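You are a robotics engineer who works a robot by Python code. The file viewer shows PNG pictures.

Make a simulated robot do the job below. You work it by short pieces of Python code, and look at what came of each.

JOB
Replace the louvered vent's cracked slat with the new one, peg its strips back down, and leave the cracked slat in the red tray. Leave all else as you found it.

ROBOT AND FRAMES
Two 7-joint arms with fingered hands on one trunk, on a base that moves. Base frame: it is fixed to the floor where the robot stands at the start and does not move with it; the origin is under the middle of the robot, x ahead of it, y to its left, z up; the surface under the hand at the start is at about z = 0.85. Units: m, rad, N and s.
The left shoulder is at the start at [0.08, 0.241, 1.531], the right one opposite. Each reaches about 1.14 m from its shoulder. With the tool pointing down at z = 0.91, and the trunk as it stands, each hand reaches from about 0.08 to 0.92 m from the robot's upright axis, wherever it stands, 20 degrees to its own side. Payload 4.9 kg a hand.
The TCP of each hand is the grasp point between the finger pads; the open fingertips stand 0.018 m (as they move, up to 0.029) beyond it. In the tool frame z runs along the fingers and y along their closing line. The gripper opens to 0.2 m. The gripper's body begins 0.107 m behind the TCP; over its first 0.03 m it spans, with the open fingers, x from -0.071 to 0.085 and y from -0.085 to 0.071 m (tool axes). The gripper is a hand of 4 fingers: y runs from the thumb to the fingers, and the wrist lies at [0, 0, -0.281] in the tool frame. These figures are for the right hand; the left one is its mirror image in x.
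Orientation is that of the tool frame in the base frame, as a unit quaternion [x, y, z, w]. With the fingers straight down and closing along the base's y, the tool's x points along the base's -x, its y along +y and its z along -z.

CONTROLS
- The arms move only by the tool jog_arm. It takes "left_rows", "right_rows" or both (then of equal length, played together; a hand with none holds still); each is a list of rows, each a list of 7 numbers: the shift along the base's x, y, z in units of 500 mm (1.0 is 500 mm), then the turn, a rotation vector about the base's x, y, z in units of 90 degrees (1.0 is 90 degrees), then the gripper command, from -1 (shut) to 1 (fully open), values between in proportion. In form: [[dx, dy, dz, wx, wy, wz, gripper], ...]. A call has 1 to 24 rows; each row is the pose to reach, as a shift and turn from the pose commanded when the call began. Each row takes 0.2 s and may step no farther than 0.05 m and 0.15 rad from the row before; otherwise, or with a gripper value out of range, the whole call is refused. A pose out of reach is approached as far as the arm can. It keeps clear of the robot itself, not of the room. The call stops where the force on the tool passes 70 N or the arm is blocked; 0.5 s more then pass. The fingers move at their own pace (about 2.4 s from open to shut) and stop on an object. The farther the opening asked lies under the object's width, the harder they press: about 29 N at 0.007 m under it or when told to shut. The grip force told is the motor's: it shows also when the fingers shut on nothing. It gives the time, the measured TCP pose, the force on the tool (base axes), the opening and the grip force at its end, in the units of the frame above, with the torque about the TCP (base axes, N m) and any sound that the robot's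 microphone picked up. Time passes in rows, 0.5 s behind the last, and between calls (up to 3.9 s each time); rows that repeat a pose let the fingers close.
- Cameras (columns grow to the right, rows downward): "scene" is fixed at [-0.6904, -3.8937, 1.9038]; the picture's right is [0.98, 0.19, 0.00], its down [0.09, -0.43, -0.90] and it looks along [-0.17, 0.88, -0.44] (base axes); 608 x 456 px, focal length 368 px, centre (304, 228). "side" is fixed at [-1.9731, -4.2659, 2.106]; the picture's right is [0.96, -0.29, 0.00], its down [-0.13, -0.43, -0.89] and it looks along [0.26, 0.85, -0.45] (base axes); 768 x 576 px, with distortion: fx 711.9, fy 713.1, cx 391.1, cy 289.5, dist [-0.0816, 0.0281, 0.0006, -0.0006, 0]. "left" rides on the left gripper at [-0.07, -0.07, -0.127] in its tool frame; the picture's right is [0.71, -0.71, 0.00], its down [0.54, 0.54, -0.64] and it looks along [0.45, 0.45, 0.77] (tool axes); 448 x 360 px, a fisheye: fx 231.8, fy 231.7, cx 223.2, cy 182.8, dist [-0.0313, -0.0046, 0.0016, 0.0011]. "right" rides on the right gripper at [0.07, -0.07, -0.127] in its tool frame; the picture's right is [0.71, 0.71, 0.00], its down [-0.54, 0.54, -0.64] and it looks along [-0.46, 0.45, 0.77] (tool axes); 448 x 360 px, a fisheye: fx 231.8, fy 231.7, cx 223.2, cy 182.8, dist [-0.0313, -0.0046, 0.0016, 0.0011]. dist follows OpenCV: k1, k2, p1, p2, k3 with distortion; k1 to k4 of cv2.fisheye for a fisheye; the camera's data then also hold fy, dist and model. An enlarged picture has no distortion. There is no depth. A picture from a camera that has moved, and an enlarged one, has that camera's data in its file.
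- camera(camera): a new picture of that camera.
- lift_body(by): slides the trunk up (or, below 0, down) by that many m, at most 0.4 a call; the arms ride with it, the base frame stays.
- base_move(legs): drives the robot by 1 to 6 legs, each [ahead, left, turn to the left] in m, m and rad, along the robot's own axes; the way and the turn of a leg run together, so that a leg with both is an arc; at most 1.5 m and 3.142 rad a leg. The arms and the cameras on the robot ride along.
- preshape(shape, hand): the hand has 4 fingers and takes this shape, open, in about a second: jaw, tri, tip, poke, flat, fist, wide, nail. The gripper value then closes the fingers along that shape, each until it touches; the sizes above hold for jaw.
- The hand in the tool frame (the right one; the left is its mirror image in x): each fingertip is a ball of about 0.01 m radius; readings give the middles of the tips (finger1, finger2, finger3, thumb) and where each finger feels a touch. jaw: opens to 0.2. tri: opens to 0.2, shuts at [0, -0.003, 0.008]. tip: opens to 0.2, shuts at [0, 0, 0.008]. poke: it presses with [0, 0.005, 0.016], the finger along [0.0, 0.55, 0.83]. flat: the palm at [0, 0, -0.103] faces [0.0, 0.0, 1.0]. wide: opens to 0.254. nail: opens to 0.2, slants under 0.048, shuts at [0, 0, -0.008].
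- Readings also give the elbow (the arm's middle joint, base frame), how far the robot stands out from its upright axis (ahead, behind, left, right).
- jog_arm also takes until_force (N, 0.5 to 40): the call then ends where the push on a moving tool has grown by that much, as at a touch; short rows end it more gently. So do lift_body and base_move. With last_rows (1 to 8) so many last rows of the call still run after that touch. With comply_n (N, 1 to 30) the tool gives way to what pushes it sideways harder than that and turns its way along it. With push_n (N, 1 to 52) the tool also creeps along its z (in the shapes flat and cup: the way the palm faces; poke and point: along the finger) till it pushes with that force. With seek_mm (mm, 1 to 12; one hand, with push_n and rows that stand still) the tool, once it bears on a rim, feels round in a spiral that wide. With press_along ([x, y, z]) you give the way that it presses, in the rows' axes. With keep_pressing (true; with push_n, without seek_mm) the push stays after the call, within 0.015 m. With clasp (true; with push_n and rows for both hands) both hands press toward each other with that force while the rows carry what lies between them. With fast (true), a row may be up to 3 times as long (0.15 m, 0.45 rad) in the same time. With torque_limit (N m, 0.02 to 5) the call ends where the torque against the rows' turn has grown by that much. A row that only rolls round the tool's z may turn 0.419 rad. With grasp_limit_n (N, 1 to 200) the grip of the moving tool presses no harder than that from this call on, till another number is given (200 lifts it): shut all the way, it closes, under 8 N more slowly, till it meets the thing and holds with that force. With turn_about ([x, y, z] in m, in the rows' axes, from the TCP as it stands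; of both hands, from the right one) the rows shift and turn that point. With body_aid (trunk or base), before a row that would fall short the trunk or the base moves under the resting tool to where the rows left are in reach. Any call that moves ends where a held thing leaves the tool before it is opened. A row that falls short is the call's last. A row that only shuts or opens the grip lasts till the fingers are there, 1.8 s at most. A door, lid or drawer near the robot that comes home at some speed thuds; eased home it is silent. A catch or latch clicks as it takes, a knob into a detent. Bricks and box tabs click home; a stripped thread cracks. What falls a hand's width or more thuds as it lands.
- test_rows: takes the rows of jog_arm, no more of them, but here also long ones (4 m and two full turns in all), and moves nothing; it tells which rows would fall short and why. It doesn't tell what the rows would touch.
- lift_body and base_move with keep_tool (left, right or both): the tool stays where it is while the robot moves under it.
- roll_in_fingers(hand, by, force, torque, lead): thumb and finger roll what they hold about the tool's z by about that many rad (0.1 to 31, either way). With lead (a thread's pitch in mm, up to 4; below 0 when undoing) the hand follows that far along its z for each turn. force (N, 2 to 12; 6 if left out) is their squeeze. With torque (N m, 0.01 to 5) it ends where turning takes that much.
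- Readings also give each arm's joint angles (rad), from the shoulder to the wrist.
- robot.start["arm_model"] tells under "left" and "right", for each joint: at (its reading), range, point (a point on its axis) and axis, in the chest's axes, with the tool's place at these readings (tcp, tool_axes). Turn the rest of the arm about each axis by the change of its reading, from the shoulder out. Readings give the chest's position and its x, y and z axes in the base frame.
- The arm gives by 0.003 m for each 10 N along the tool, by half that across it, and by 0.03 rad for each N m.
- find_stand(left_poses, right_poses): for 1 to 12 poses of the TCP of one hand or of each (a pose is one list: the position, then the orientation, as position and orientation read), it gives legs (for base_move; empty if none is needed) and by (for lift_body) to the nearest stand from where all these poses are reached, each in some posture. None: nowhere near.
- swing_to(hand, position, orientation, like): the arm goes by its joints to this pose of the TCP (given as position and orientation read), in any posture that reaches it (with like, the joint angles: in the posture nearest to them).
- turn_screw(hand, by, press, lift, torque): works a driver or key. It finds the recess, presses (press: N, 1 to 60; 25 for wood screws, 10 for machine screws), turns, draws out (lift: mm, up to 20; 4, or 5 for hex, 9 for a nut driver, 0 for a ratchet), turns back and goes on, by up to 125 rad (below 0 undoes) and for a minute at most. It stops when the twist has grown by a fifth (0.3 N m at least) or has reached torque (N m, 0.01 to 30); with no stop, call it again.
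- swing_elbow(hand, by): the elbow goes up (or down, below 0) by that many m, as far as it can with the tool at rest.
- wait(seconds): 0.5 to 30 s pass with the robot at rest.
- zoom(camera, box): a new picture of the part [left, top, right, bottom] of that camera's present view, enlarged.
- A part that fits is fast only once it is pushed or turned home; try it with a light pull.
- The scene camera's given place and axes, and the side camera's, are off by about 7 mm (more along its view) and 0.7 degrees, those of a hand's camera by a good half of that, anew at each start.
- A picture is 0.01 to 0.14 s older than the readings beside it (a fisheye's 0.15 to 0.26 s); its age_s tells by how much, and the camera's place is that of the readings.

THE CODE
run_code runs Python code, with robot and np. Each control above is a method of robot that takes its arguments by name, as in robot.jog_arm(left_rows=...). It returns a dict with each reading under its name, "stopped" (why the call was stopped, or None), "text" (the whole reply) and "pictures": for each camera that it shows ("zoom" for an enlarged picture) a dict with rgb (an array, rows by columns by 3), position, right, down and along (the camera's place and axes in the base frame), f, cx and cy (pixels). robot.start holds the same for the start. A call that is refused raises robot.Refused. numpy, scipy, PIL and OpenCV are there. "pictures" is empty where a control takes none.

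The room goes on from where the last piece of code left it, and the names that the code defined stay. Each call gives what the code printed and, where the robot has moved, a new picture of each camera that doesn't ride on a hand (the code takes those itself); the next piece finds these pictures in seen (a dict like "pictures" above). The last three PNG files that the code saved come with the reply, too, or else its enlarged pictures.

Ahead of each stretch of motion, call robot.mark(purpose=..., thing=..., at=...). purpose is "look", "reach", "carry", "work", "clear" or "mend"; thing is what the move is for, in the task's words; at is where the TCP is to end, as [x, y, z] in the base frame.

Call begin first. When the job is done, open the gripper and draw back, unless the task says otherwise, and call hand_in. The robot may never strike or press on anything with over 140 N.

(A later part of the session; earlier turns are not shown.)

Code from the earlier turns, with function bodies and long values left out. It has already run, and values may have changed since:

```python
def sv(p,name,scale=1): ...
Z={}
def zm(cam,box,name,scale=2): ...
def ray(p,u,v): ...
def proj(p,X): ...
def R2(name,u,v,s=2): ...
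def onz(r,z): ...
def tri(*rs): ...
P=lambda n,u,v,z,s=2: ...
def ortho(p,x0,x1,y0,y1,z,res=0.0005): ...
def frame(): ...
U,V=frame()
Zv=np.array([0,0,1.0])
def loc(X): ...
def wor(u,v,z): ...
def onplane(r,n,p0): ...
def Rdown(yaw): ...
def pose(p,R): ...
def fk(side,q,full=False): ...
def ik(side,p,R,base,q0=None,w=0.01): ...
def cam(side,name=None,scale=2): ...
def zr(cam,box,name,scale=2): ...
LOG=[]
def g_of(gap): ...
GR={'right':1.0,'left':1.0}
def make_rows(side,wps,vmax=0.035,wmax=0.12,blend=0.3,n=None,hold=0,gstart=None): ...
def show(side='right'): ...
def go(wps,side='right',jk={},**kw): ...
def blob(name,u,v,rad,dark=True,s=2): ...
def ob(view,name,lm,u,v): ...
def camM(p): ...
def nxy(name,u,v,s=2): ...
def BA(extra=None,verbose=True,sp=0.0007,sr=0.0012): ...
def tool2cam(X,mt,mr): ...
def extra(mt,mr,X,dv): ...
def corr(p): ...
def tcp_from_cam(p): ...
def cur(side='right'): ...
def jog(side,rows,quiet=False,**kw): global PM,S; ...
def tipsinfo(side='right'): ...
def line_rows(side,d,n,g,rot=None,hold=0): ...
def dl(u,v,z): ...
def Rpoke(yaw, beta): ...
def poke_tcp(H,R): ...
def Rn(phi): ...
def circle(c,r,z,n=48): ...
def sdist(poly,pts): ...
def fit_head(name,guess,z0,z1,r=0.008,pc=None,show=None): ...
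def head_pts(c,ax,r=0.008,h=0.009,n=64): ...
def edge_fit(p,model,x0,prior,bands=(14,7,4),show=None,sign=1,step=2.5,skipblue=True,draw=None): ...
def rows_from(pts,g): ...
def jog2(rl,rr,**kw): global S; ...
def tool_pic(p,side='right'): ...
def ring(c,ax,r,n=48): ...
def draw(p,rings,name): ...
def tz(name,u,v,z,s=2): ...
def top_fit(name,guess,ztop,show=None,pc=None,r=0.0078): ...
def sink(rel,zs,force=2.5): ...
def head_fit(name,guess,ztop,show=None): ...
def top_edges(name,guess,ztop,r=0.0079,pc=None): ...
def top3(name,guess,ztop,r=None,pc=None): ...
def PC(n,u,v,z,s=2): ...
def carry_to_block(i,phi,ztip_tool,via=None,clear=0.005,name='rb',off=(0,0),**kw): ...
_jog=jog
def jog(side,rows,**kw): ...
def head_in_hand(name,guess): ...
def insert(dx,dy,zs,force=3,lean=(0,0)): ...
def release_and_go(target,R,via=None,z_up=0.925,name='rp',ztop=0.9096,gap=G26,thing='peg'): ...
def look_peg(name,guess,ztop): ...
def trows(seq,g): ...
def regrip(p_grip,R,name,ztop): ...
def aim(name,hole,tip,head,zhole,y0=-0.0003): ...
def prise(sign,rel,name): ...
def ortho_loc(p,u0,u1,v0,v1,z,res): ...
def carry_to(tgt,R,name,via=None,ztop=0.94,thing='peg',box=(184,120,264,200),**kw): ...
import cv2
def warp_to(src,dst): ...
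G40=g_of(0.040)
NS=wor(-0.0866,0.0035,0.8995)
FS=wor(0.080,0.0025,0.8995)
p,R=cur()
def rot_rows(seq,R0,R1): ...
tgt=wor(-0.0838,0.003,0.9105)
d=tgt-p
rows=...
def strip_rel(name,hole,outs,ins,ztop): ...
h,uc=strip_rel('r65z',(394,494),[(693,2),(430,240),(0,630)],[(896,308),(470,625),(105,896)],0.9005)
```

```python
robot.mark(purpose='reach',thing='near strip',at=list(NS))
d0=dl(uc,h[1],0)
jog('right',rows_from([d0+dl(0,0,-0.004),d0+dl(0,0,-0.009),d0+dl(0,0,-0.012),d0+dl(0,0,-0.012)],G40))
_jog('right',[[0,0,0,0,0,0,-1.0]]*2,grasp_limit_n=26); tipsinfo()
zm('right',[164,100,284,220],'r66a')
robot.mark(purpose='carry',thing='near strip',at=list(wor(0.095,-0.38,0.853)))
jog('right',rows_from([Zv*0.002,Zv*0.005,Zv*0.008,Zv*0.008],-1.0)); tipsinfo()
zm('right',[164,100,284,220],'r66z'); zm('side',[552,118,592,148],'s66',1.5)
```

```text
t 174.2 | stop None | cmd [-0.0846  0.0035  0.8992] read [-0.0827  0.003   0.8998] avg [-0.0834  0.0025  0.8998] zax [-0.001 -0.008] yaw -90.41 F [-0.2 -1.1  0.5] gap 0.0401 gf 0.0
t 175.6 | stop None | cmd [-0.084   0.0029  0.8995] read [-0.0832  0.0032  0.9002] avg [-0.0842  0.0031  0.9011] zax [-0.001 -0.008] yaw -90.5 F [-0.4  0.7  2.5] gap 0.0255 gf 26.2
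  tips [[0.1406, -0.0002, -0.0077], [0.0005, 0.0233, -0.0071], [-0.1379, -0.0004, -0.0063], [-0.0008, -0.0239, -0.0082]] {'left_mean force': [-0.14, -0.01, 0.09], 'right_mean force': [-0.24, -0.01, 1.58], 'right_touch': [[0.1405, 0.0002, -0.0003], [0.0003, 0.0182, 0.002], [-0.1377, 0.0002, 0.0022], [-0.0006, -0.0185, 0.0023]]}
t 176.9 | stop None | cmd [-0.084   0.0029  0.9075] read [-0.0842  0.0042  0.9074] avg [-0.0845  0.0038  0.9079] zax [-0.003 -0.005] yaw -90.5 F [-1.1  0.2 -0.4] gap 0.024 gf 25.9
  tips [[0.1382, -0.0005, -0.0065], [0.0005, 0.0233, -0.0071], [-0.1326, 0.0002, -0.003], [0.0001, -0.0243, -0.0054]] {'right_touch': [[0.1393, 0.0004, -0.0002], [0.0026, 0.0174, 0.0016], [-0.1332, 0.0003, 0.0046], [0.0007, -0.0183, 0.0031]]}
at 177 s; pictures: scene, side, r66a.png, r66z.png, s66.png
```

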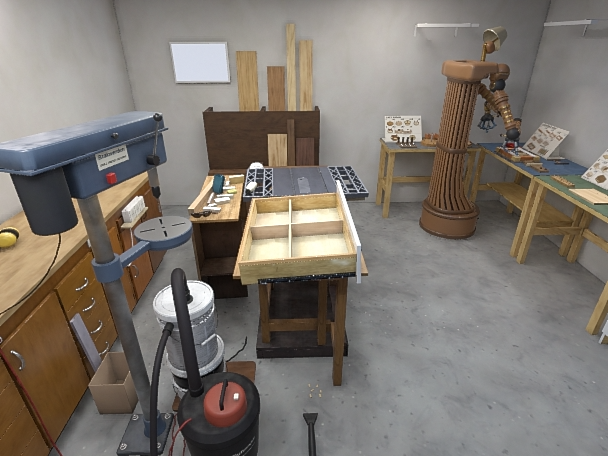

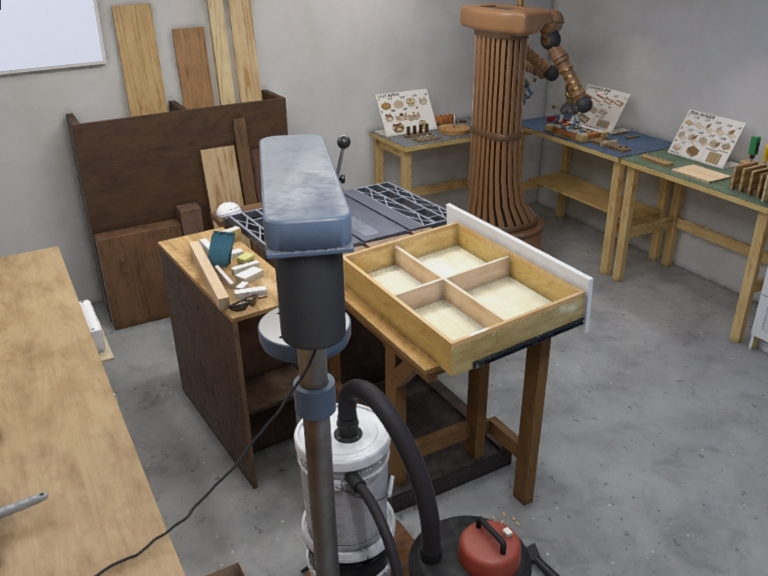

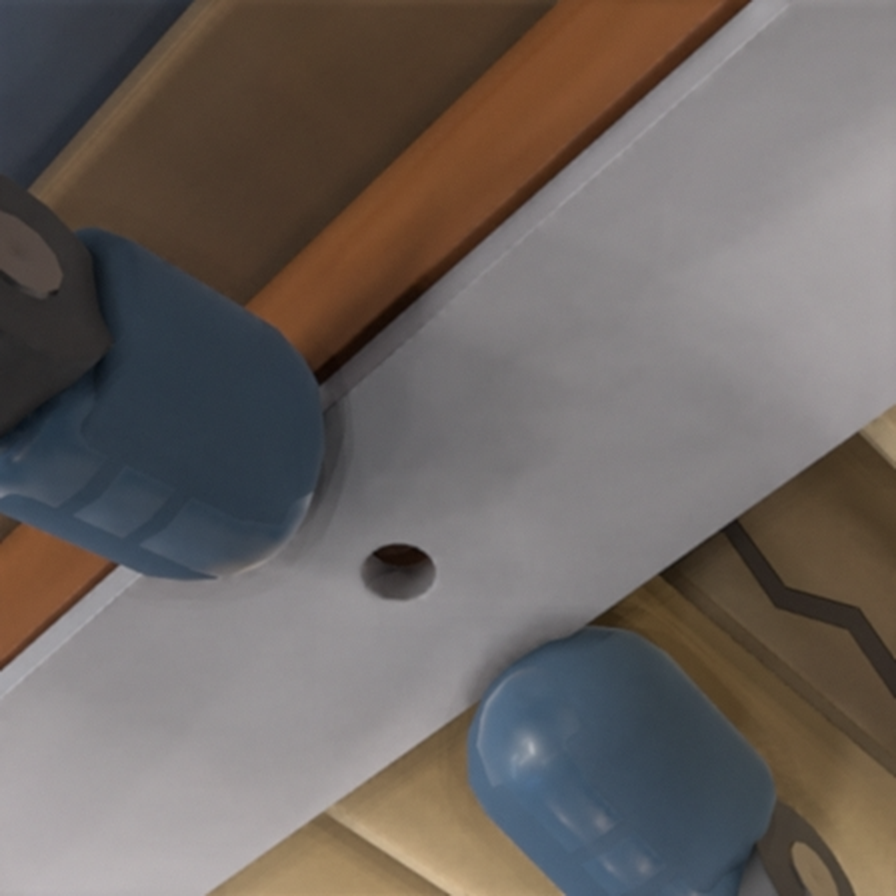

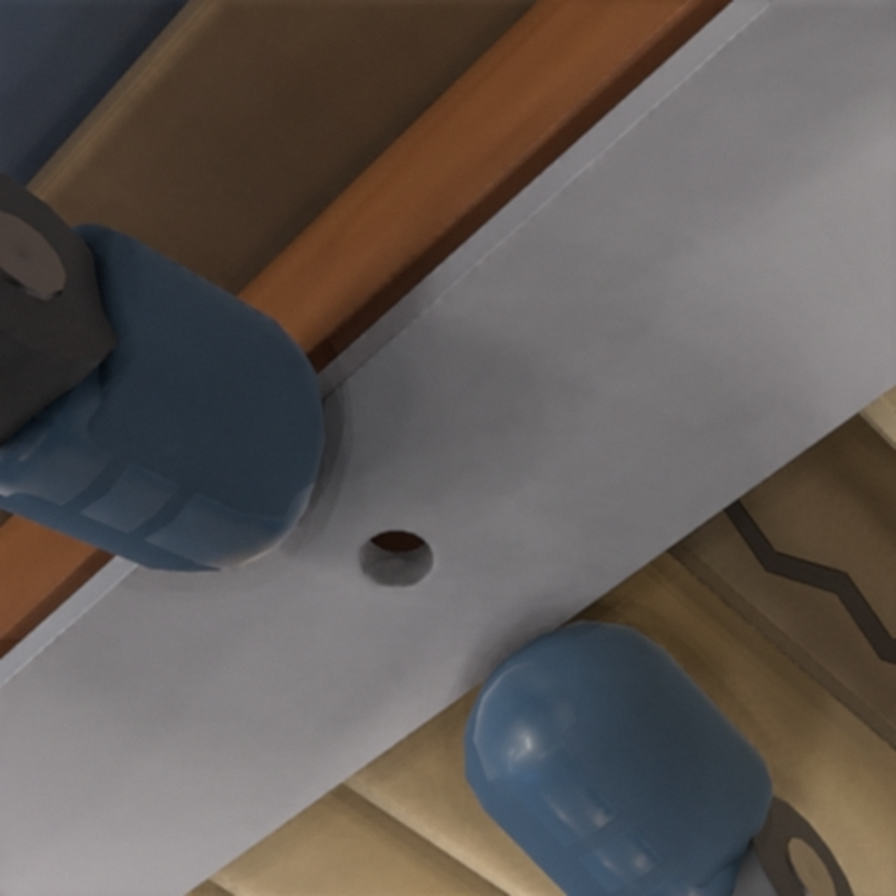

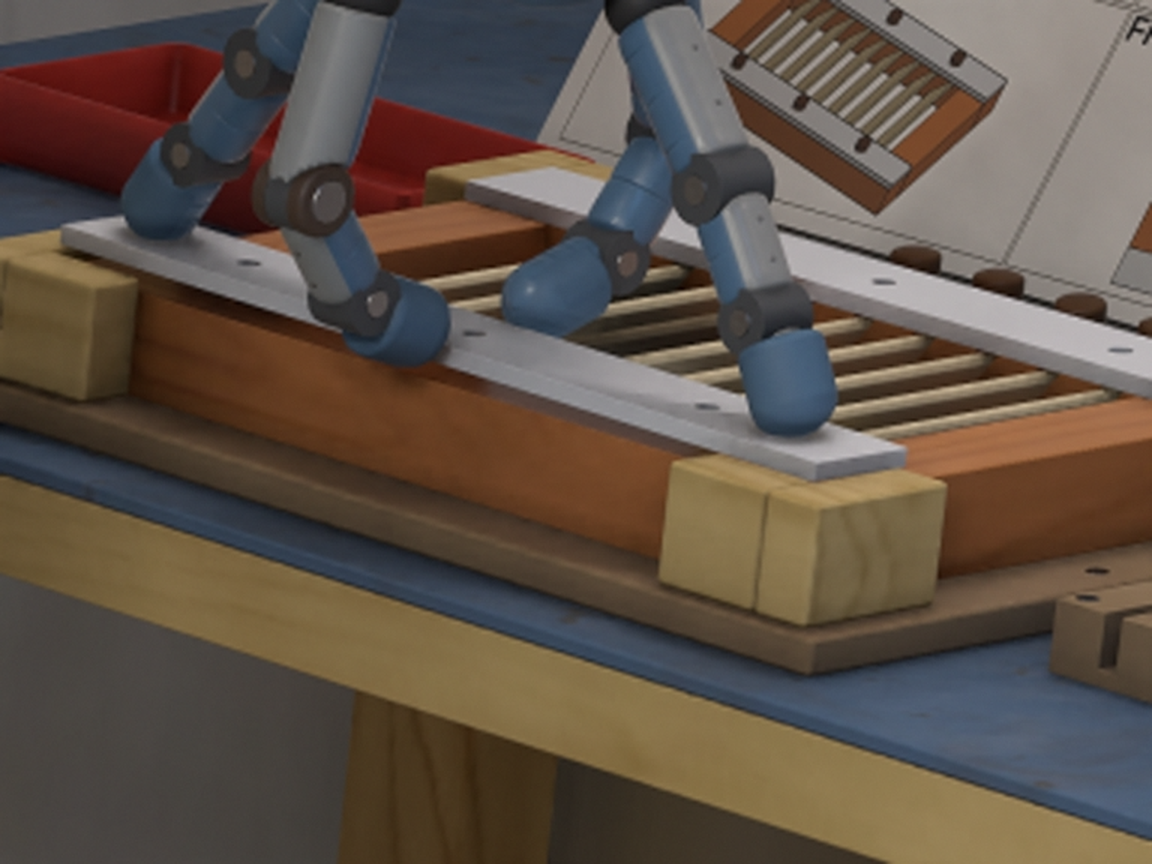

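```python
S=robot.wait(seconds=1.5); tipsinfo(); print(S['right_finger_gap'])
zm('right',[164,100,284,220],'r67z')
def flow(a,b,box):
    x0,y0,x1,y1=[int(v/2) for v in box]
    A=cv2.cvtColor(Z[a]['rgb'],cv2.COLOR_RGB2GRAY).astype(np.float32); B=cv2.cvtColor(Z[b]['rgb'],cv2.COLOR_RGB2GRAY).astype(np.float32)
    T=A[y0:y1,x0:x1]; m=14; Wn=B[max(0,y0-m):y1+m,max(0,x0-m):x1+m]
    up=lambda I:cv2.resize(I,None,fx=4,fy=4,interpolation=cv2.INTER_CUBIC)
    r=cv2.matchTemplate(up(Wn),up(T),cv2.TM_CCOEFF_NORMED); _,mx,_,lc=cv2.minMaxLoc(r)
    return (round((lc[0]/4-min(m,x0))*2,1),round((lc[1]/4-min(m,y0))*2,1),round(mx,2))
for a,b in (('r66a','r66z'),('r66z','r67z')):
    print(a,b,'hole',flow(a,b,(345,520,450,610)),'thumb',flow(a,b,(60,440,330,590)),'finger',flow(a,b,(490,690,720,860)))
```

```text
tips [[0.1356, 0.0001, -0.0046], [0.0005, 0.0233, -0.0071], [-0.1318, -0.0007, -0.003], [0.0001, -0.0243, -0.0054]] {'left_mean force': [0.0, 0.18, 0.05], 'right_mean force': [-0.01, -0.03, -0.16], 'right_touch': [[0.1375, 0.0007, 0.0008], [0.0038, 0.0177, 0.0023], [-0.1318, -0.0002, 0.0028], [0.0012, -0.0183, 0.0027]]}
0.024
r66a r66z hole (-2.0, -13.5, 0.99) thumb (-2.5, -9.0, 0.97) finger (-3.5, -5.5, 0.99)
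r66z r67z hole (1.0, -1.0, 1.0) thumb (0.5, 0.5, 1.0) finger (0.5, -1.0, 1.0)
at 178 s; pictures: scene, side, r67z.png
```

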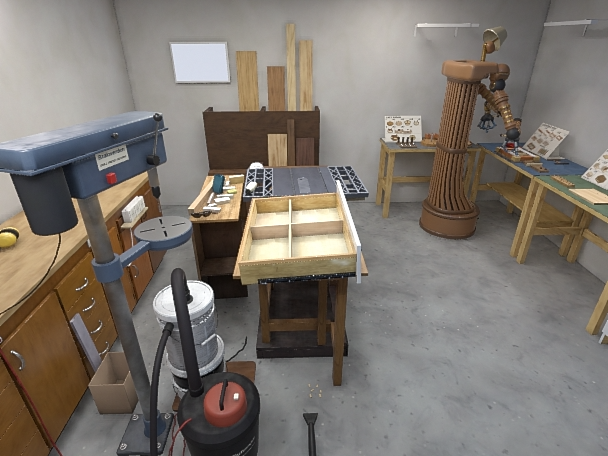

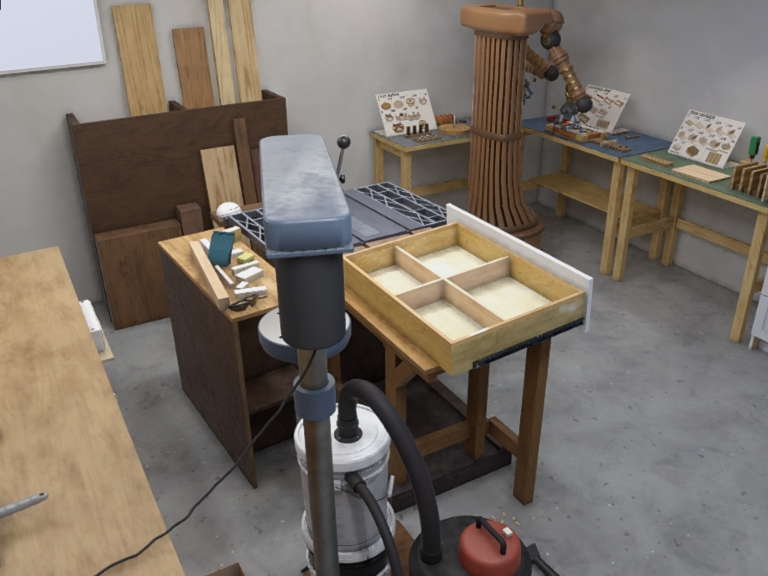

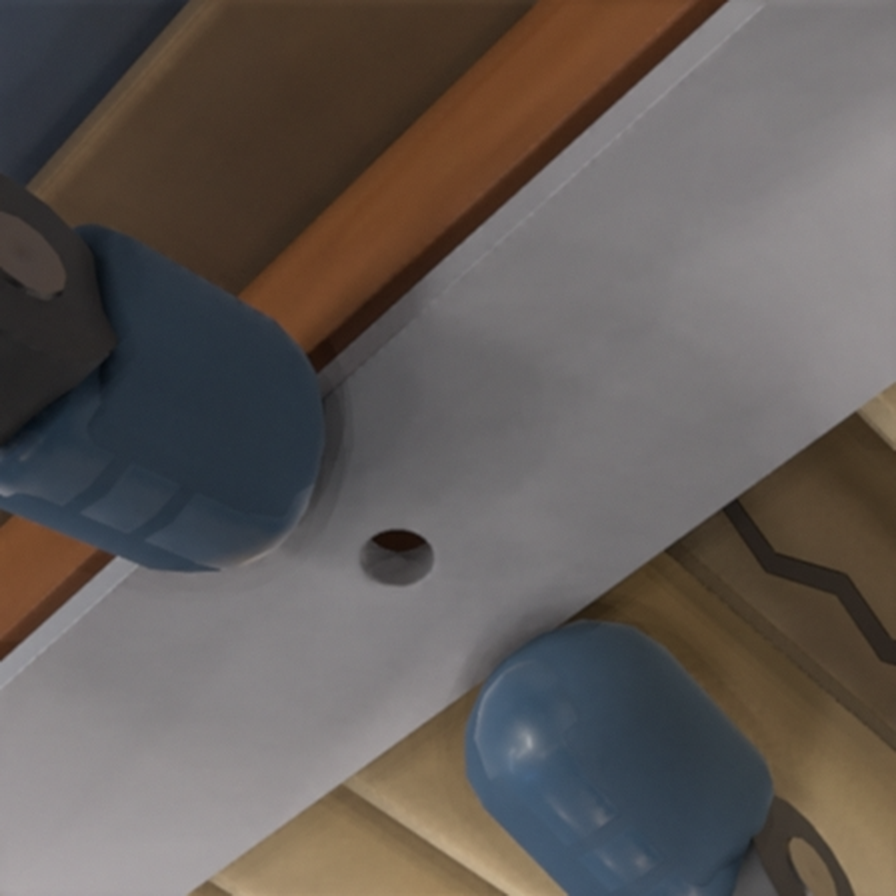

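```python
T1=wor(0.095,-0.39,0.8555); T2=wor(0.175,-0.39,0.8555)
robot.mark(purpose='carry',thing='near strip',at=list(T1))
p,R=cur()
rows=make_rows('right',[(wor(-0.08,0.0,0.924),R),(wor(0.0,-0.2,0.93),Rn(0)),(wor(0.092,-0.385,0.915),Rn(0)),(T1+Zv*0.012,Rn(0))],vmax=0.032)
print(len(rows),robot.test_rows(right_rows=rows)['text'])
jog('right',rows); tipsinfo()
r=jog('right',rows_from([Zv*-0.004,Zv*-0.008,Zv*-0.012,Zv*-0.015],-1.0),until_force=2.5); tipsinfo()
zm('right',[164,100,284,220],'r68z'); zm('side',[600,124,652,163],'s68',1.5)
```

```text
17 every row is in reach
right fingertips at the last pose, as now bent (base frame): [[0.845, -0.185, 0.871], [0.898, -0.312, 0.874], [0.904, -0.446, 0.871], [0.851, -0.323, 0.873]]
t 181.3 | stop stopped in row 13 (right hand): the held thing left the tool; the commanded pose is now the measured one | cmd [ 0.095  -0.39    0.8675] read [ 0.0457 -0.294   0.9206] avg [ 0.0455 -0.2944  0.9211] zax [-0.006 -0.005] yaw -90.41 F [ 0.1  0.5 -0.5] gap 0.0097 gf 26.2
  tips [[0.129, 0.0002, -0.0005], [0.0002, 0.0065, -0.0151], [-0.1178, 0.0005, 0.0048], [0.0, -0.0091, -0.0134]] {}
t 182.8 | stop None | cmd [ 0.0455 -0.2944  0.9061] read [ 0.0463 -0.2947  0.9062] avg [ 0.0462 -0.2949  0.9062] zax [-0.008  0.004] yaw -90.34 F [-0.1  0.6  1.3] gap 0.0002 gf 25.5
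  tips [[0.1337, 0.0003, -0.0028], [0.0002, 0.0054, -0.01], [-0.1264, 0.0003, 0.0013], [0.001, -0.0072, -0.0088]] {'right_touch': [[0.1339, 0.0002, 0.0058], None, None, None]}
at 183 s; pictures: scene, side, r68z.png, s68.png
```

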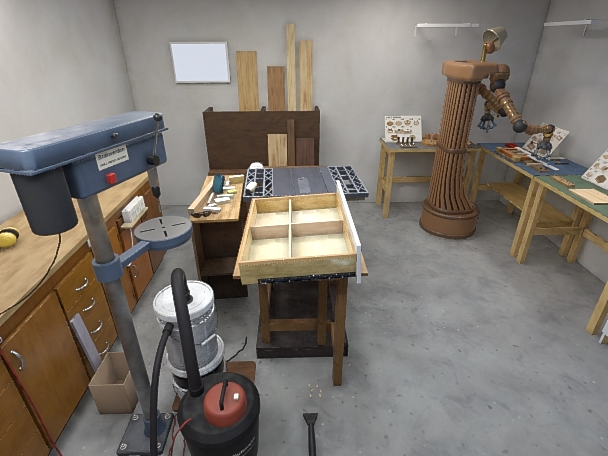

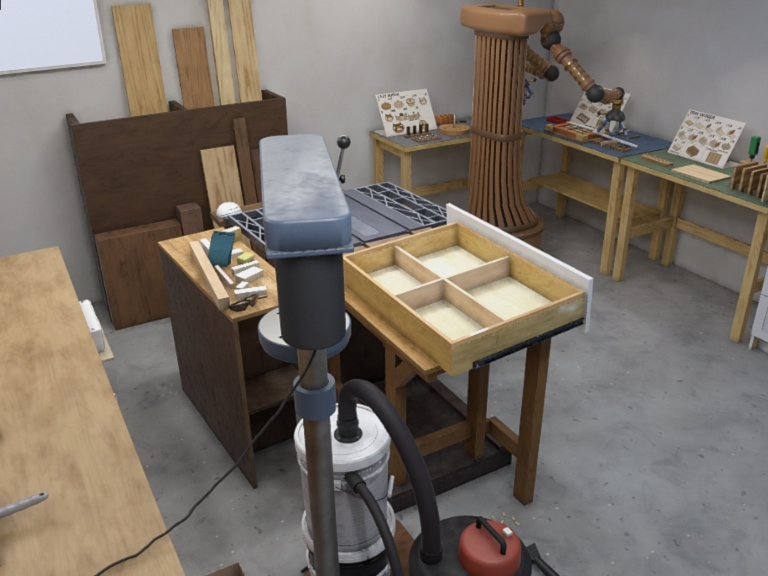

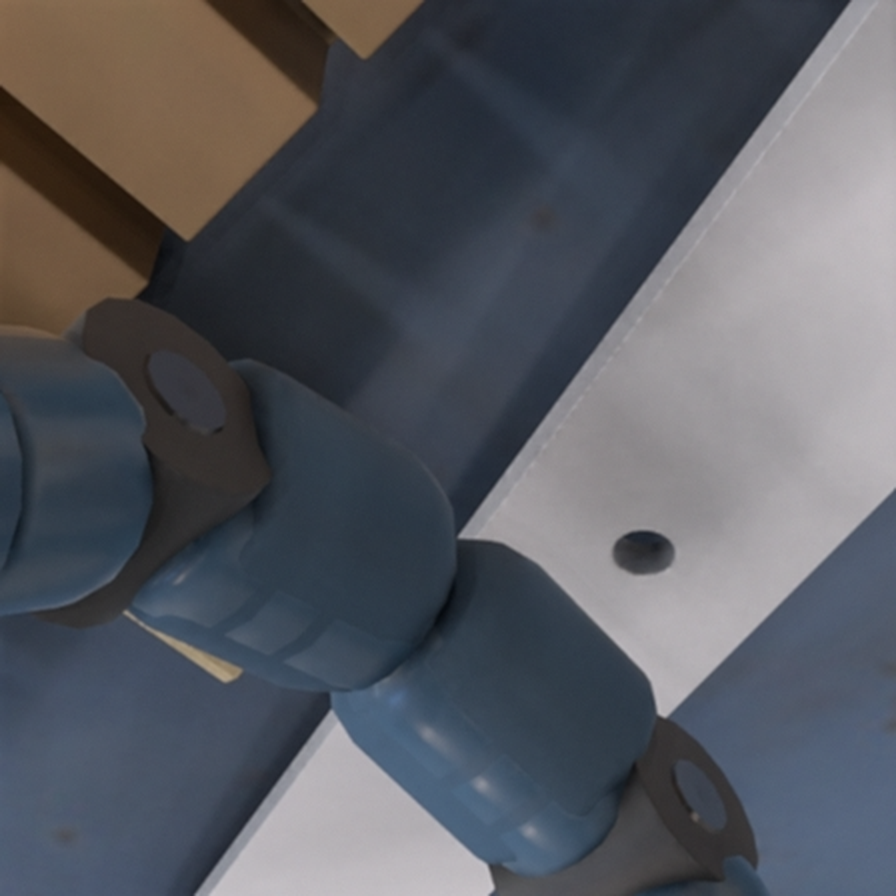

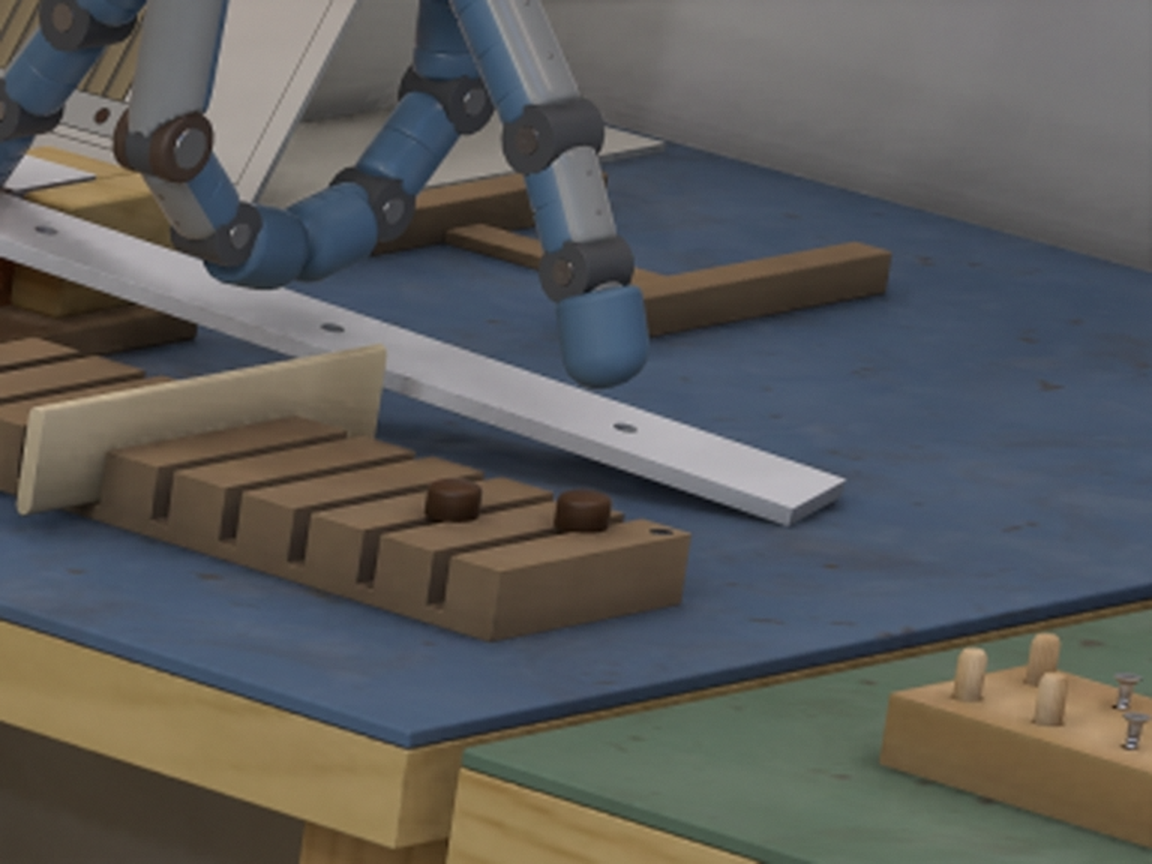

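```python
for L in LOG[-2:]: print([k for k in L if 'sound' in k or 'heard' in k],[L[k] for k in L if 'sound' in k or 'heard' in k]); 
print(LOG[-2]['text'][-600:])
zm('side',[576,116,636,161],'s69',1.5); cam('right','r69'); zm('scene',[505,135,565,180],'c69',1.5)
```

```text
[] []
[] []
, -0.0151], [-0.1178, 0.0005, 0.0048], [0.0, -0.0091, -0.0134]]
right_joint angles: [1.475, 0.93, -1.838, 1.815, 0.883, -1.515, 0.508]
right_elbow: [0.4746, -0.4823, 1.256]
right joints allow a turn about the tool's z of: [3.142, -3.84]
trunk travel left (down, up): [-0.55, 0.29]
robot x, y, heading: [0.1646, 0.0429, 0.275]
stands out: [0.617, 0.3, 0.461, 0.681]
chest position: [0.1721, 0.0404, 1.5314]
chest axes: [[0.9622, 0.2722, -0.003], [-0.2722, 0.9623, 0.0012], [0.0032, -0.0004, 1.0]]
stopped in row 13 (right hand): the held thing left the tool; the commanded pose is now the measured one
at 183 s; pictures: s69.png, r69.png, c69.png
```

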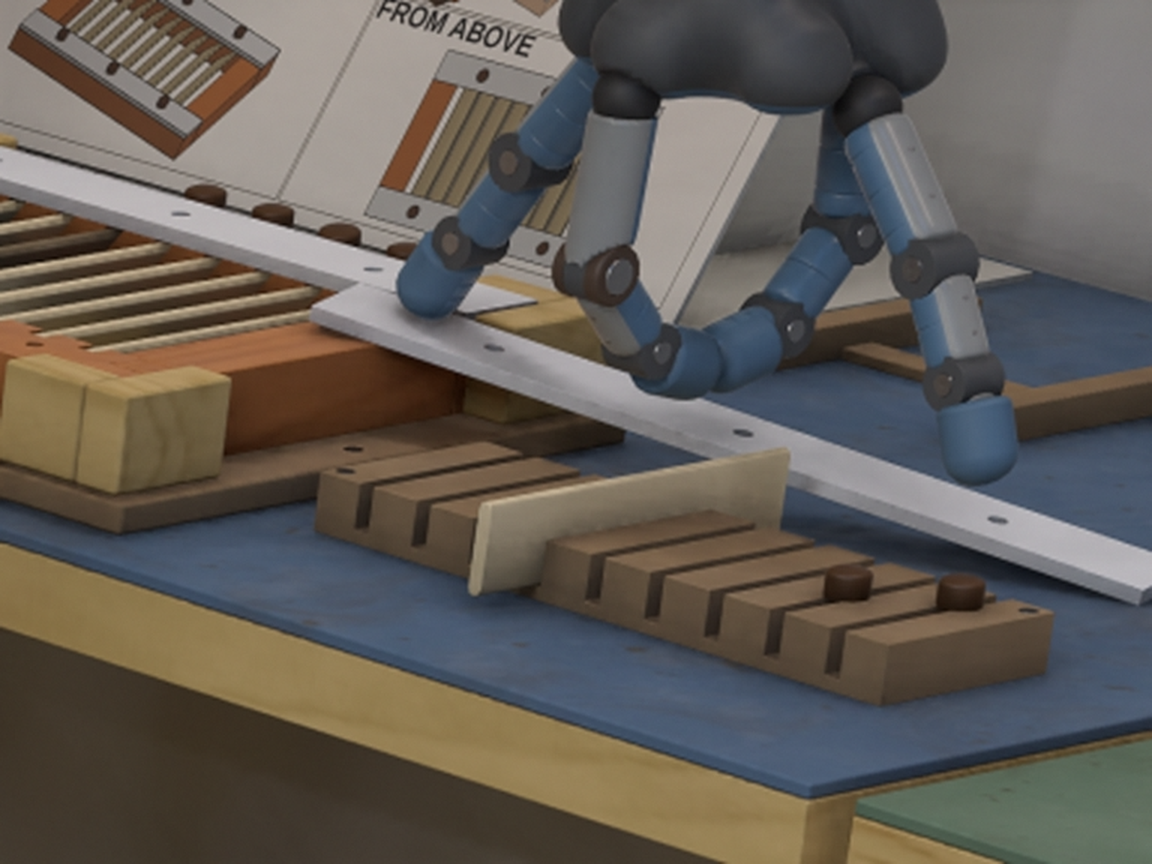

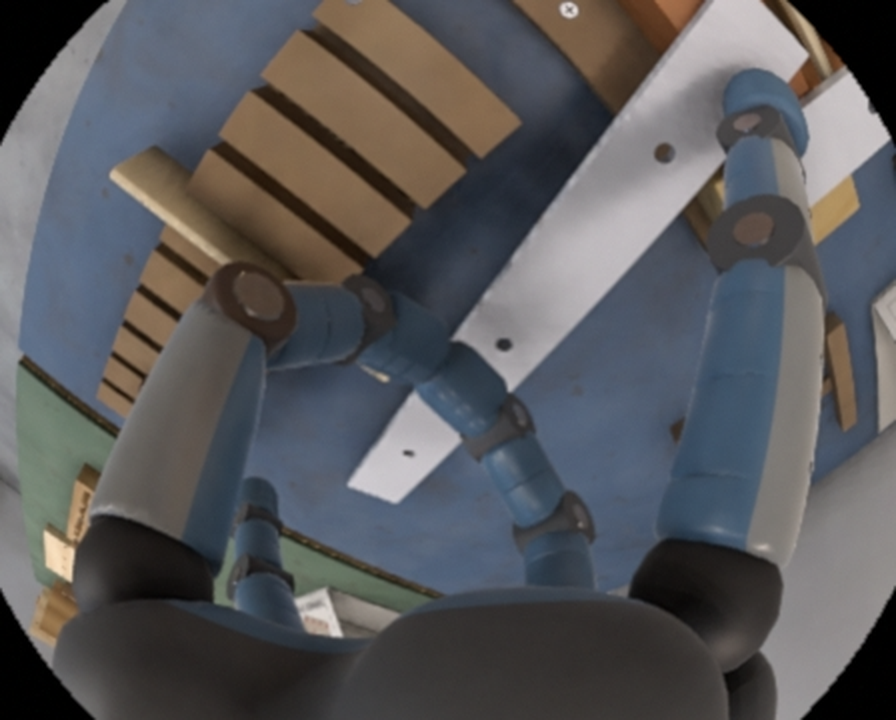

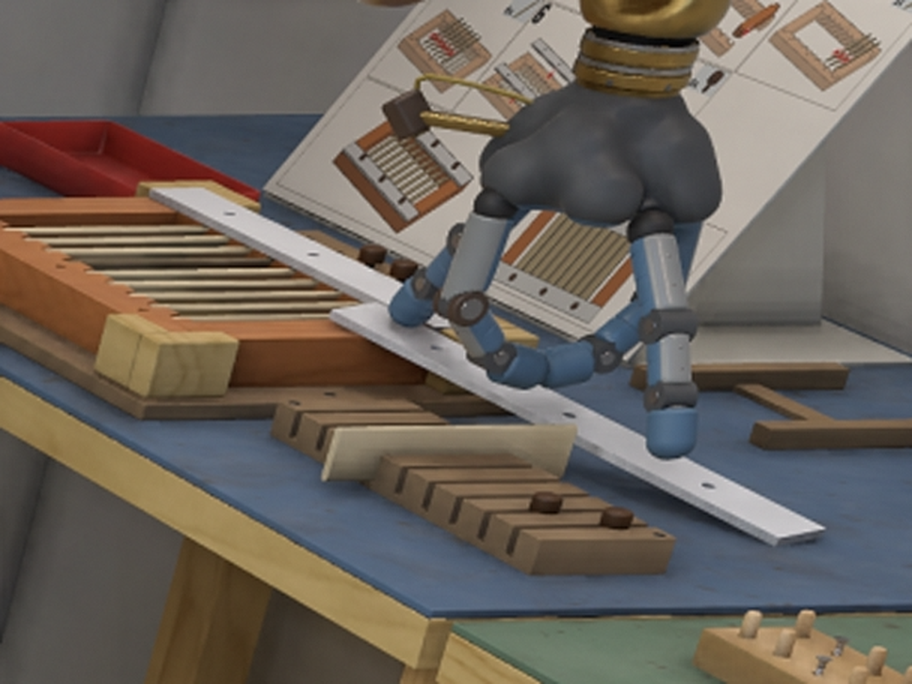

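```python
def ok(): return S['stopped'] is None
robot.mark(purpose='reach',thing='far strip',at=list(FS))
p,R=cur()
rows=make_rows('right',[(p+Zv*0.03,R,G40),(wor(0.07,-0.1,0.965),Rn(-30),G40),(wor(0.078,0.004,0.965),Rn(-45),G40)],vmax=0.036)
print(len(rows),robot.test_rows(right_rows=rows)['text'])
jog('right',rows)
S=robot.preshape(shape='jaw',hand='right'); GR['right']=1.0; tipsinfo(); print(S['right_finger_gap'])
cam('right','r70'); zm('side',[562,110,602,140],'s70',1.5)
```

```text
11 every row is in reach
right fingertips at the last pose, as now bent (base frame): [[0.657, 0.134, 0.967], [0.773, 0.069, 0.974], [0.876, -0.003, 0.964], [0.766, 0.058, 0.974]]
t 185.5 | stop None | cmd [0.078 0.004 0.965] read [0.0785 0.0058 0.966 ] avg [0.0777 0.0052 0.9662] zax [-0.003 -0.001] yaw -45.16 F [-0.1  0.3 -0.2] gap 0.0401 gf 0.0
  tips [[0.1096, 0.0, 0.0084], [0.0006, 0.1084, 0.009], [-0.1105, 0.0004, 0.0089], [0.0, -0.1077, 0.0091]] {}
0.1953
at 186 s; pictures: scene, side, r70.png, s70.png
```

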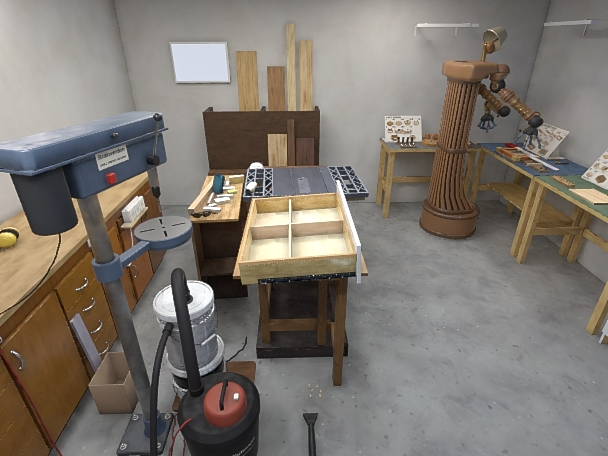

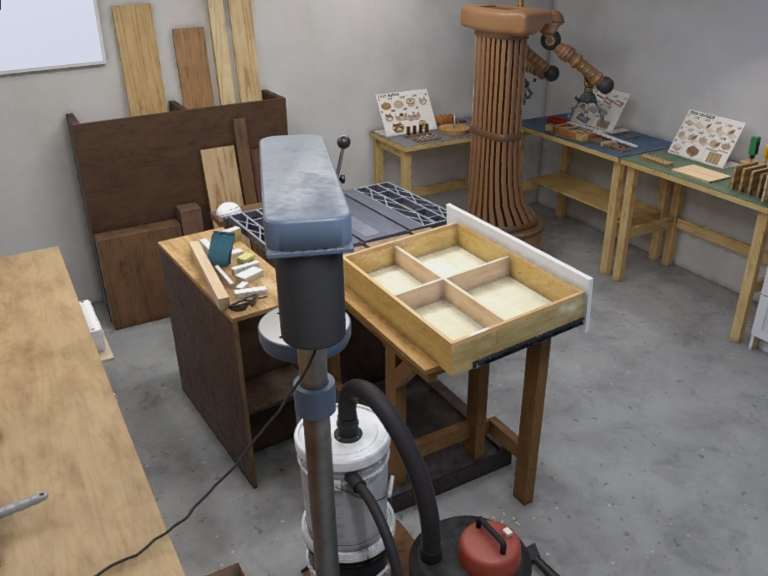

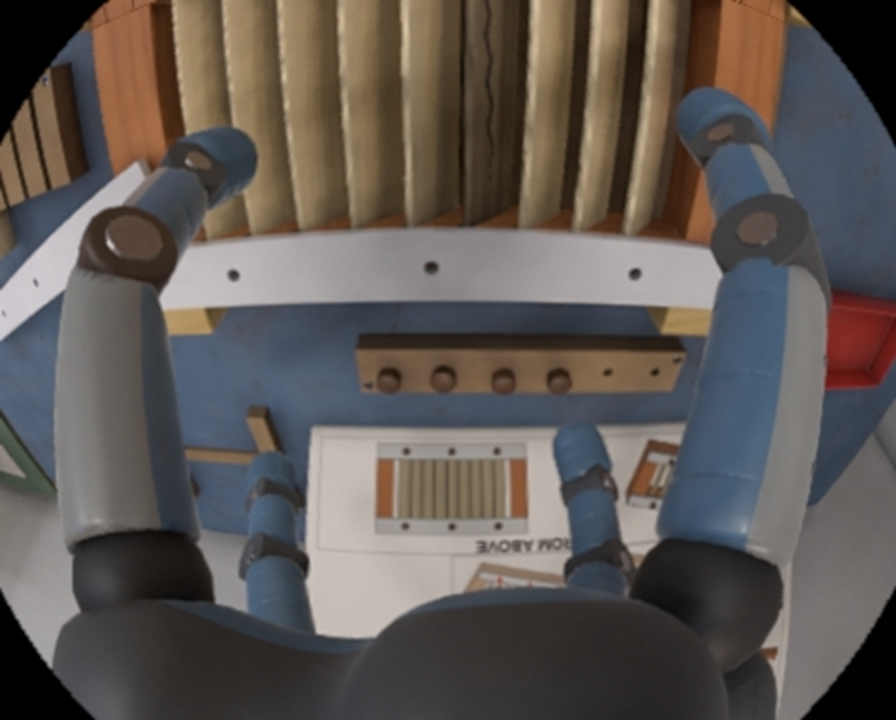

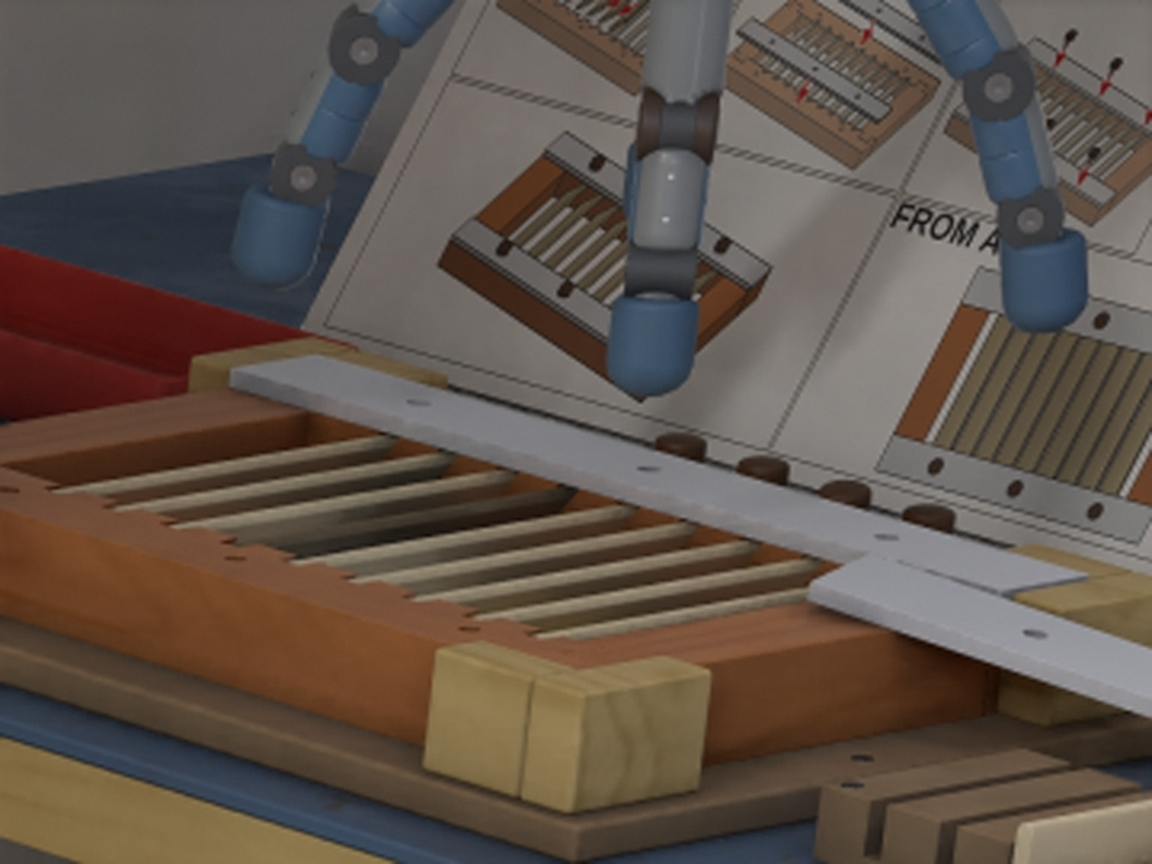

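```python
zm('right',[165,60,285,180],'r70a'); zm('side',[584,125,600,137],'s70b',1.5); zm('side',[563,126,583,141],'s70c',1.5)
```

```text
at 186 s; pictures: r70a.png, s70b.png, s70c.png
```

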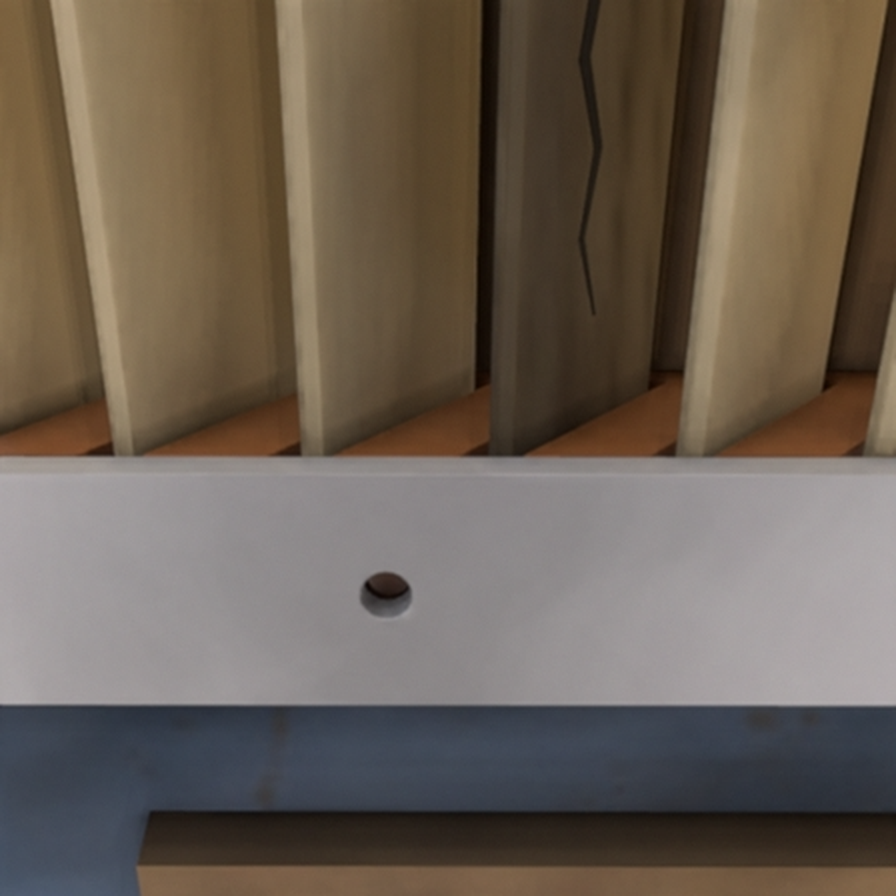

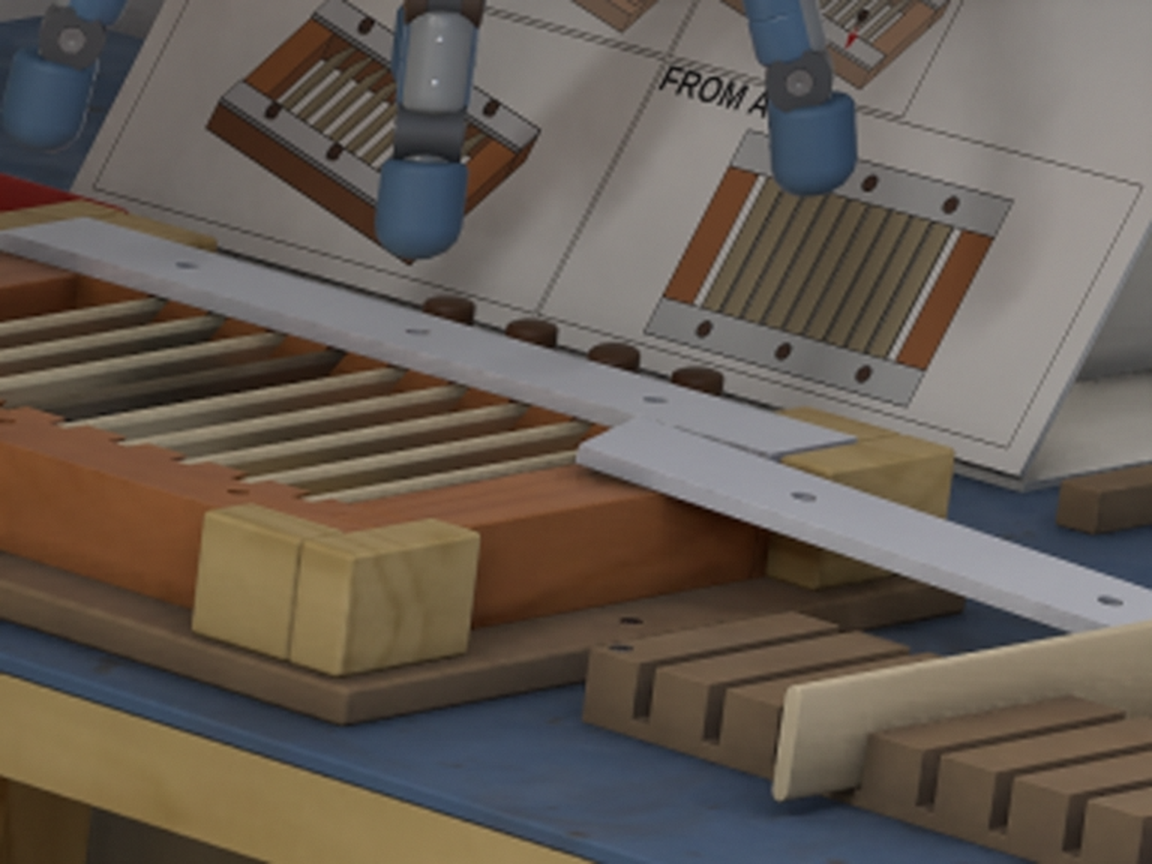

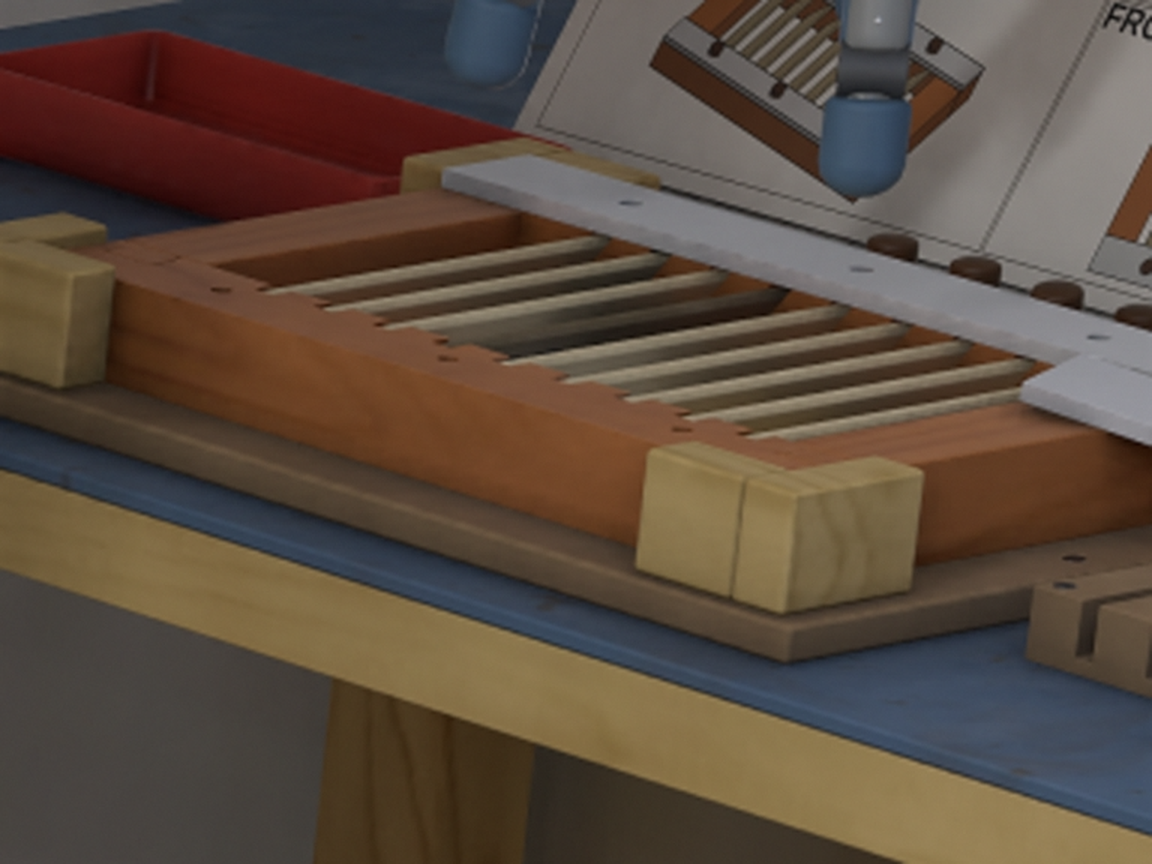

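```python
def PU(n,a,b,u,s=2):
    return loc(onplane(ray(corr(Z[n]),(a+0.5)/s-0.5,(b+0.5)/s-0.5),U,wor(u,0,0.9)))
print('tc',loc(tcp_from_cam(Z['r70a'])[0]),'cam',loc(corr(Z['r70a'])['position']))
print('hole',PC('r70a',386,594,0.9005),'inner',PC('r70a',400,476,0.9005),'outer',PC('r70a',400,705,0.9005),'inner bottom',PC('r70a',400,457,0.8965))
print([PC('r70a',x,705,0.9005) for x in (10,880)])
ui=PC('r70a',400,476,0.9005)[0]
for nm,q in dict(c_upper_top=(527,455),c_upper_bot=(650,388),n5_top=(337,455),n5_bot=(474,389),n7_top=(716,455),n7_bot=(823,391),slot6a=(468,456),slot6b=(490,443),slot6_bot=(668,377),slot7_bot=(838,381),stilebottom=(670,372)).items():
    print(nm,PU('r70a',q[0],q[1],ui))
# top bands
for nm,qs in dict(s4=[(115,452),(135,452),(52,0),(76,0)],s5=[(302,452),(323,452),(275,0),(301,0)],s6=[(490,452),(513,452),(500,0),(525,0)],s7=[(678,452),(704,452),(722,0),(754,0)]).items():
    print(nm,[PC('r70a',q[0],q[1],0.8935)[:2] for q in qs])
```

```text
tc [0.077  0.0043 0.9664] cam [-0.0217  0.0082  1.0929]
hole [0.0798 0.0021 0.9005] inner [0.0622 0.0043 0.9005] outer [0.0982 0.0038 0.9005] inner bottom [0.0612 0.0043 0.8965]
[array([ 0.0982, -0.0547,  0.9005]), array([0.0982, 0.076 , 0.9005])]
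c_upper_top [0.0622 0.0218 0.8935]
c_upper_bot [0.0622 0.0417 0.8685]
n5_top [ 0.0622 -0.0045  0.8935]
n5_bot [0.0622 0.015  0.869 ]
n7_top [0.0622 0.048  0.8935]
n7_bot [0.0622 0.0676 0.8697]
slot6a [0.0622 0.0136 0.8939]
slot6b [0.0622 0.0168 0.8894]
slot6_bot [0.0622 0.0449 0.864 ]
slot7_bot [0.0622 0.0707 0.8656]
stilebottom [0.0622 0.0455 0.8618]
s4 [array([ 0.0618, -0.0352]), array([ 0.0618, -0.0324]), array([ 0.008 , -0.0351]), array([ 0.008 , -0.0324])]
s5 [array([ 0.0618, -0.0093]), array([ 0.0618, -0.0064]), array([ 0.0079, -0.0095]), array([ 0.0079, -0.0065])]
s6 [array([0.0618, 0.0167]), array([0.0618, 0.0198]), array([0.0079, 0.0164]), array([0.0079, 0.0193])]
s7 [array([0.0618, 0.0427]), array([0.0618, 0.0462]), array([0.0079, 0.042 ]), array([0.0079, 0.0457])]
at 186 s; pictures: none, as the robot has not moved
```

```python
G68=g_of(0.069)
tc=tcp_from_cam(Z['r70a'])[0]
tgt=cur()[0]+(wor(0.0802,0.0069,0.938)-tc)
p,R=cur(); d=tgt-p
rows=rows_from([d*f for f in (0.03,0.1,0.2,0.35,0.5,0.65,0.8,0.92,1,1,1)],G68)
jog('right',rows); tipsinfo()
zm('right',[150,85,300,235],'r71'); zm('side',[570,116,602,140],'s71',1.5)
```

```text
t 190.7 | stop None | cmd [0.0811 0.0072 0.9373] read [0.081  0.0075 0.9363] avg [0.0806 0.0075 0.9368] zax [-0.003  0.002] yaw -45.05 F [ 1.1 -0.4 -0.1] gap 0.0685 gf 0.1
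  tips [[0.0439, -0.0002, 0.0079], [-0.0001, 0.0437, 0.0085], [-0.0427, -0.0002, 0.0076], [-0.0007, -0.0434, 0.0079]] {'left_mean force': [-0.12, -0.12, -0.31], 'right_mean force': [0.06, -0.13, -0.19]}
at 191 s; pictures: scene, side, r71.png, s71.png
```

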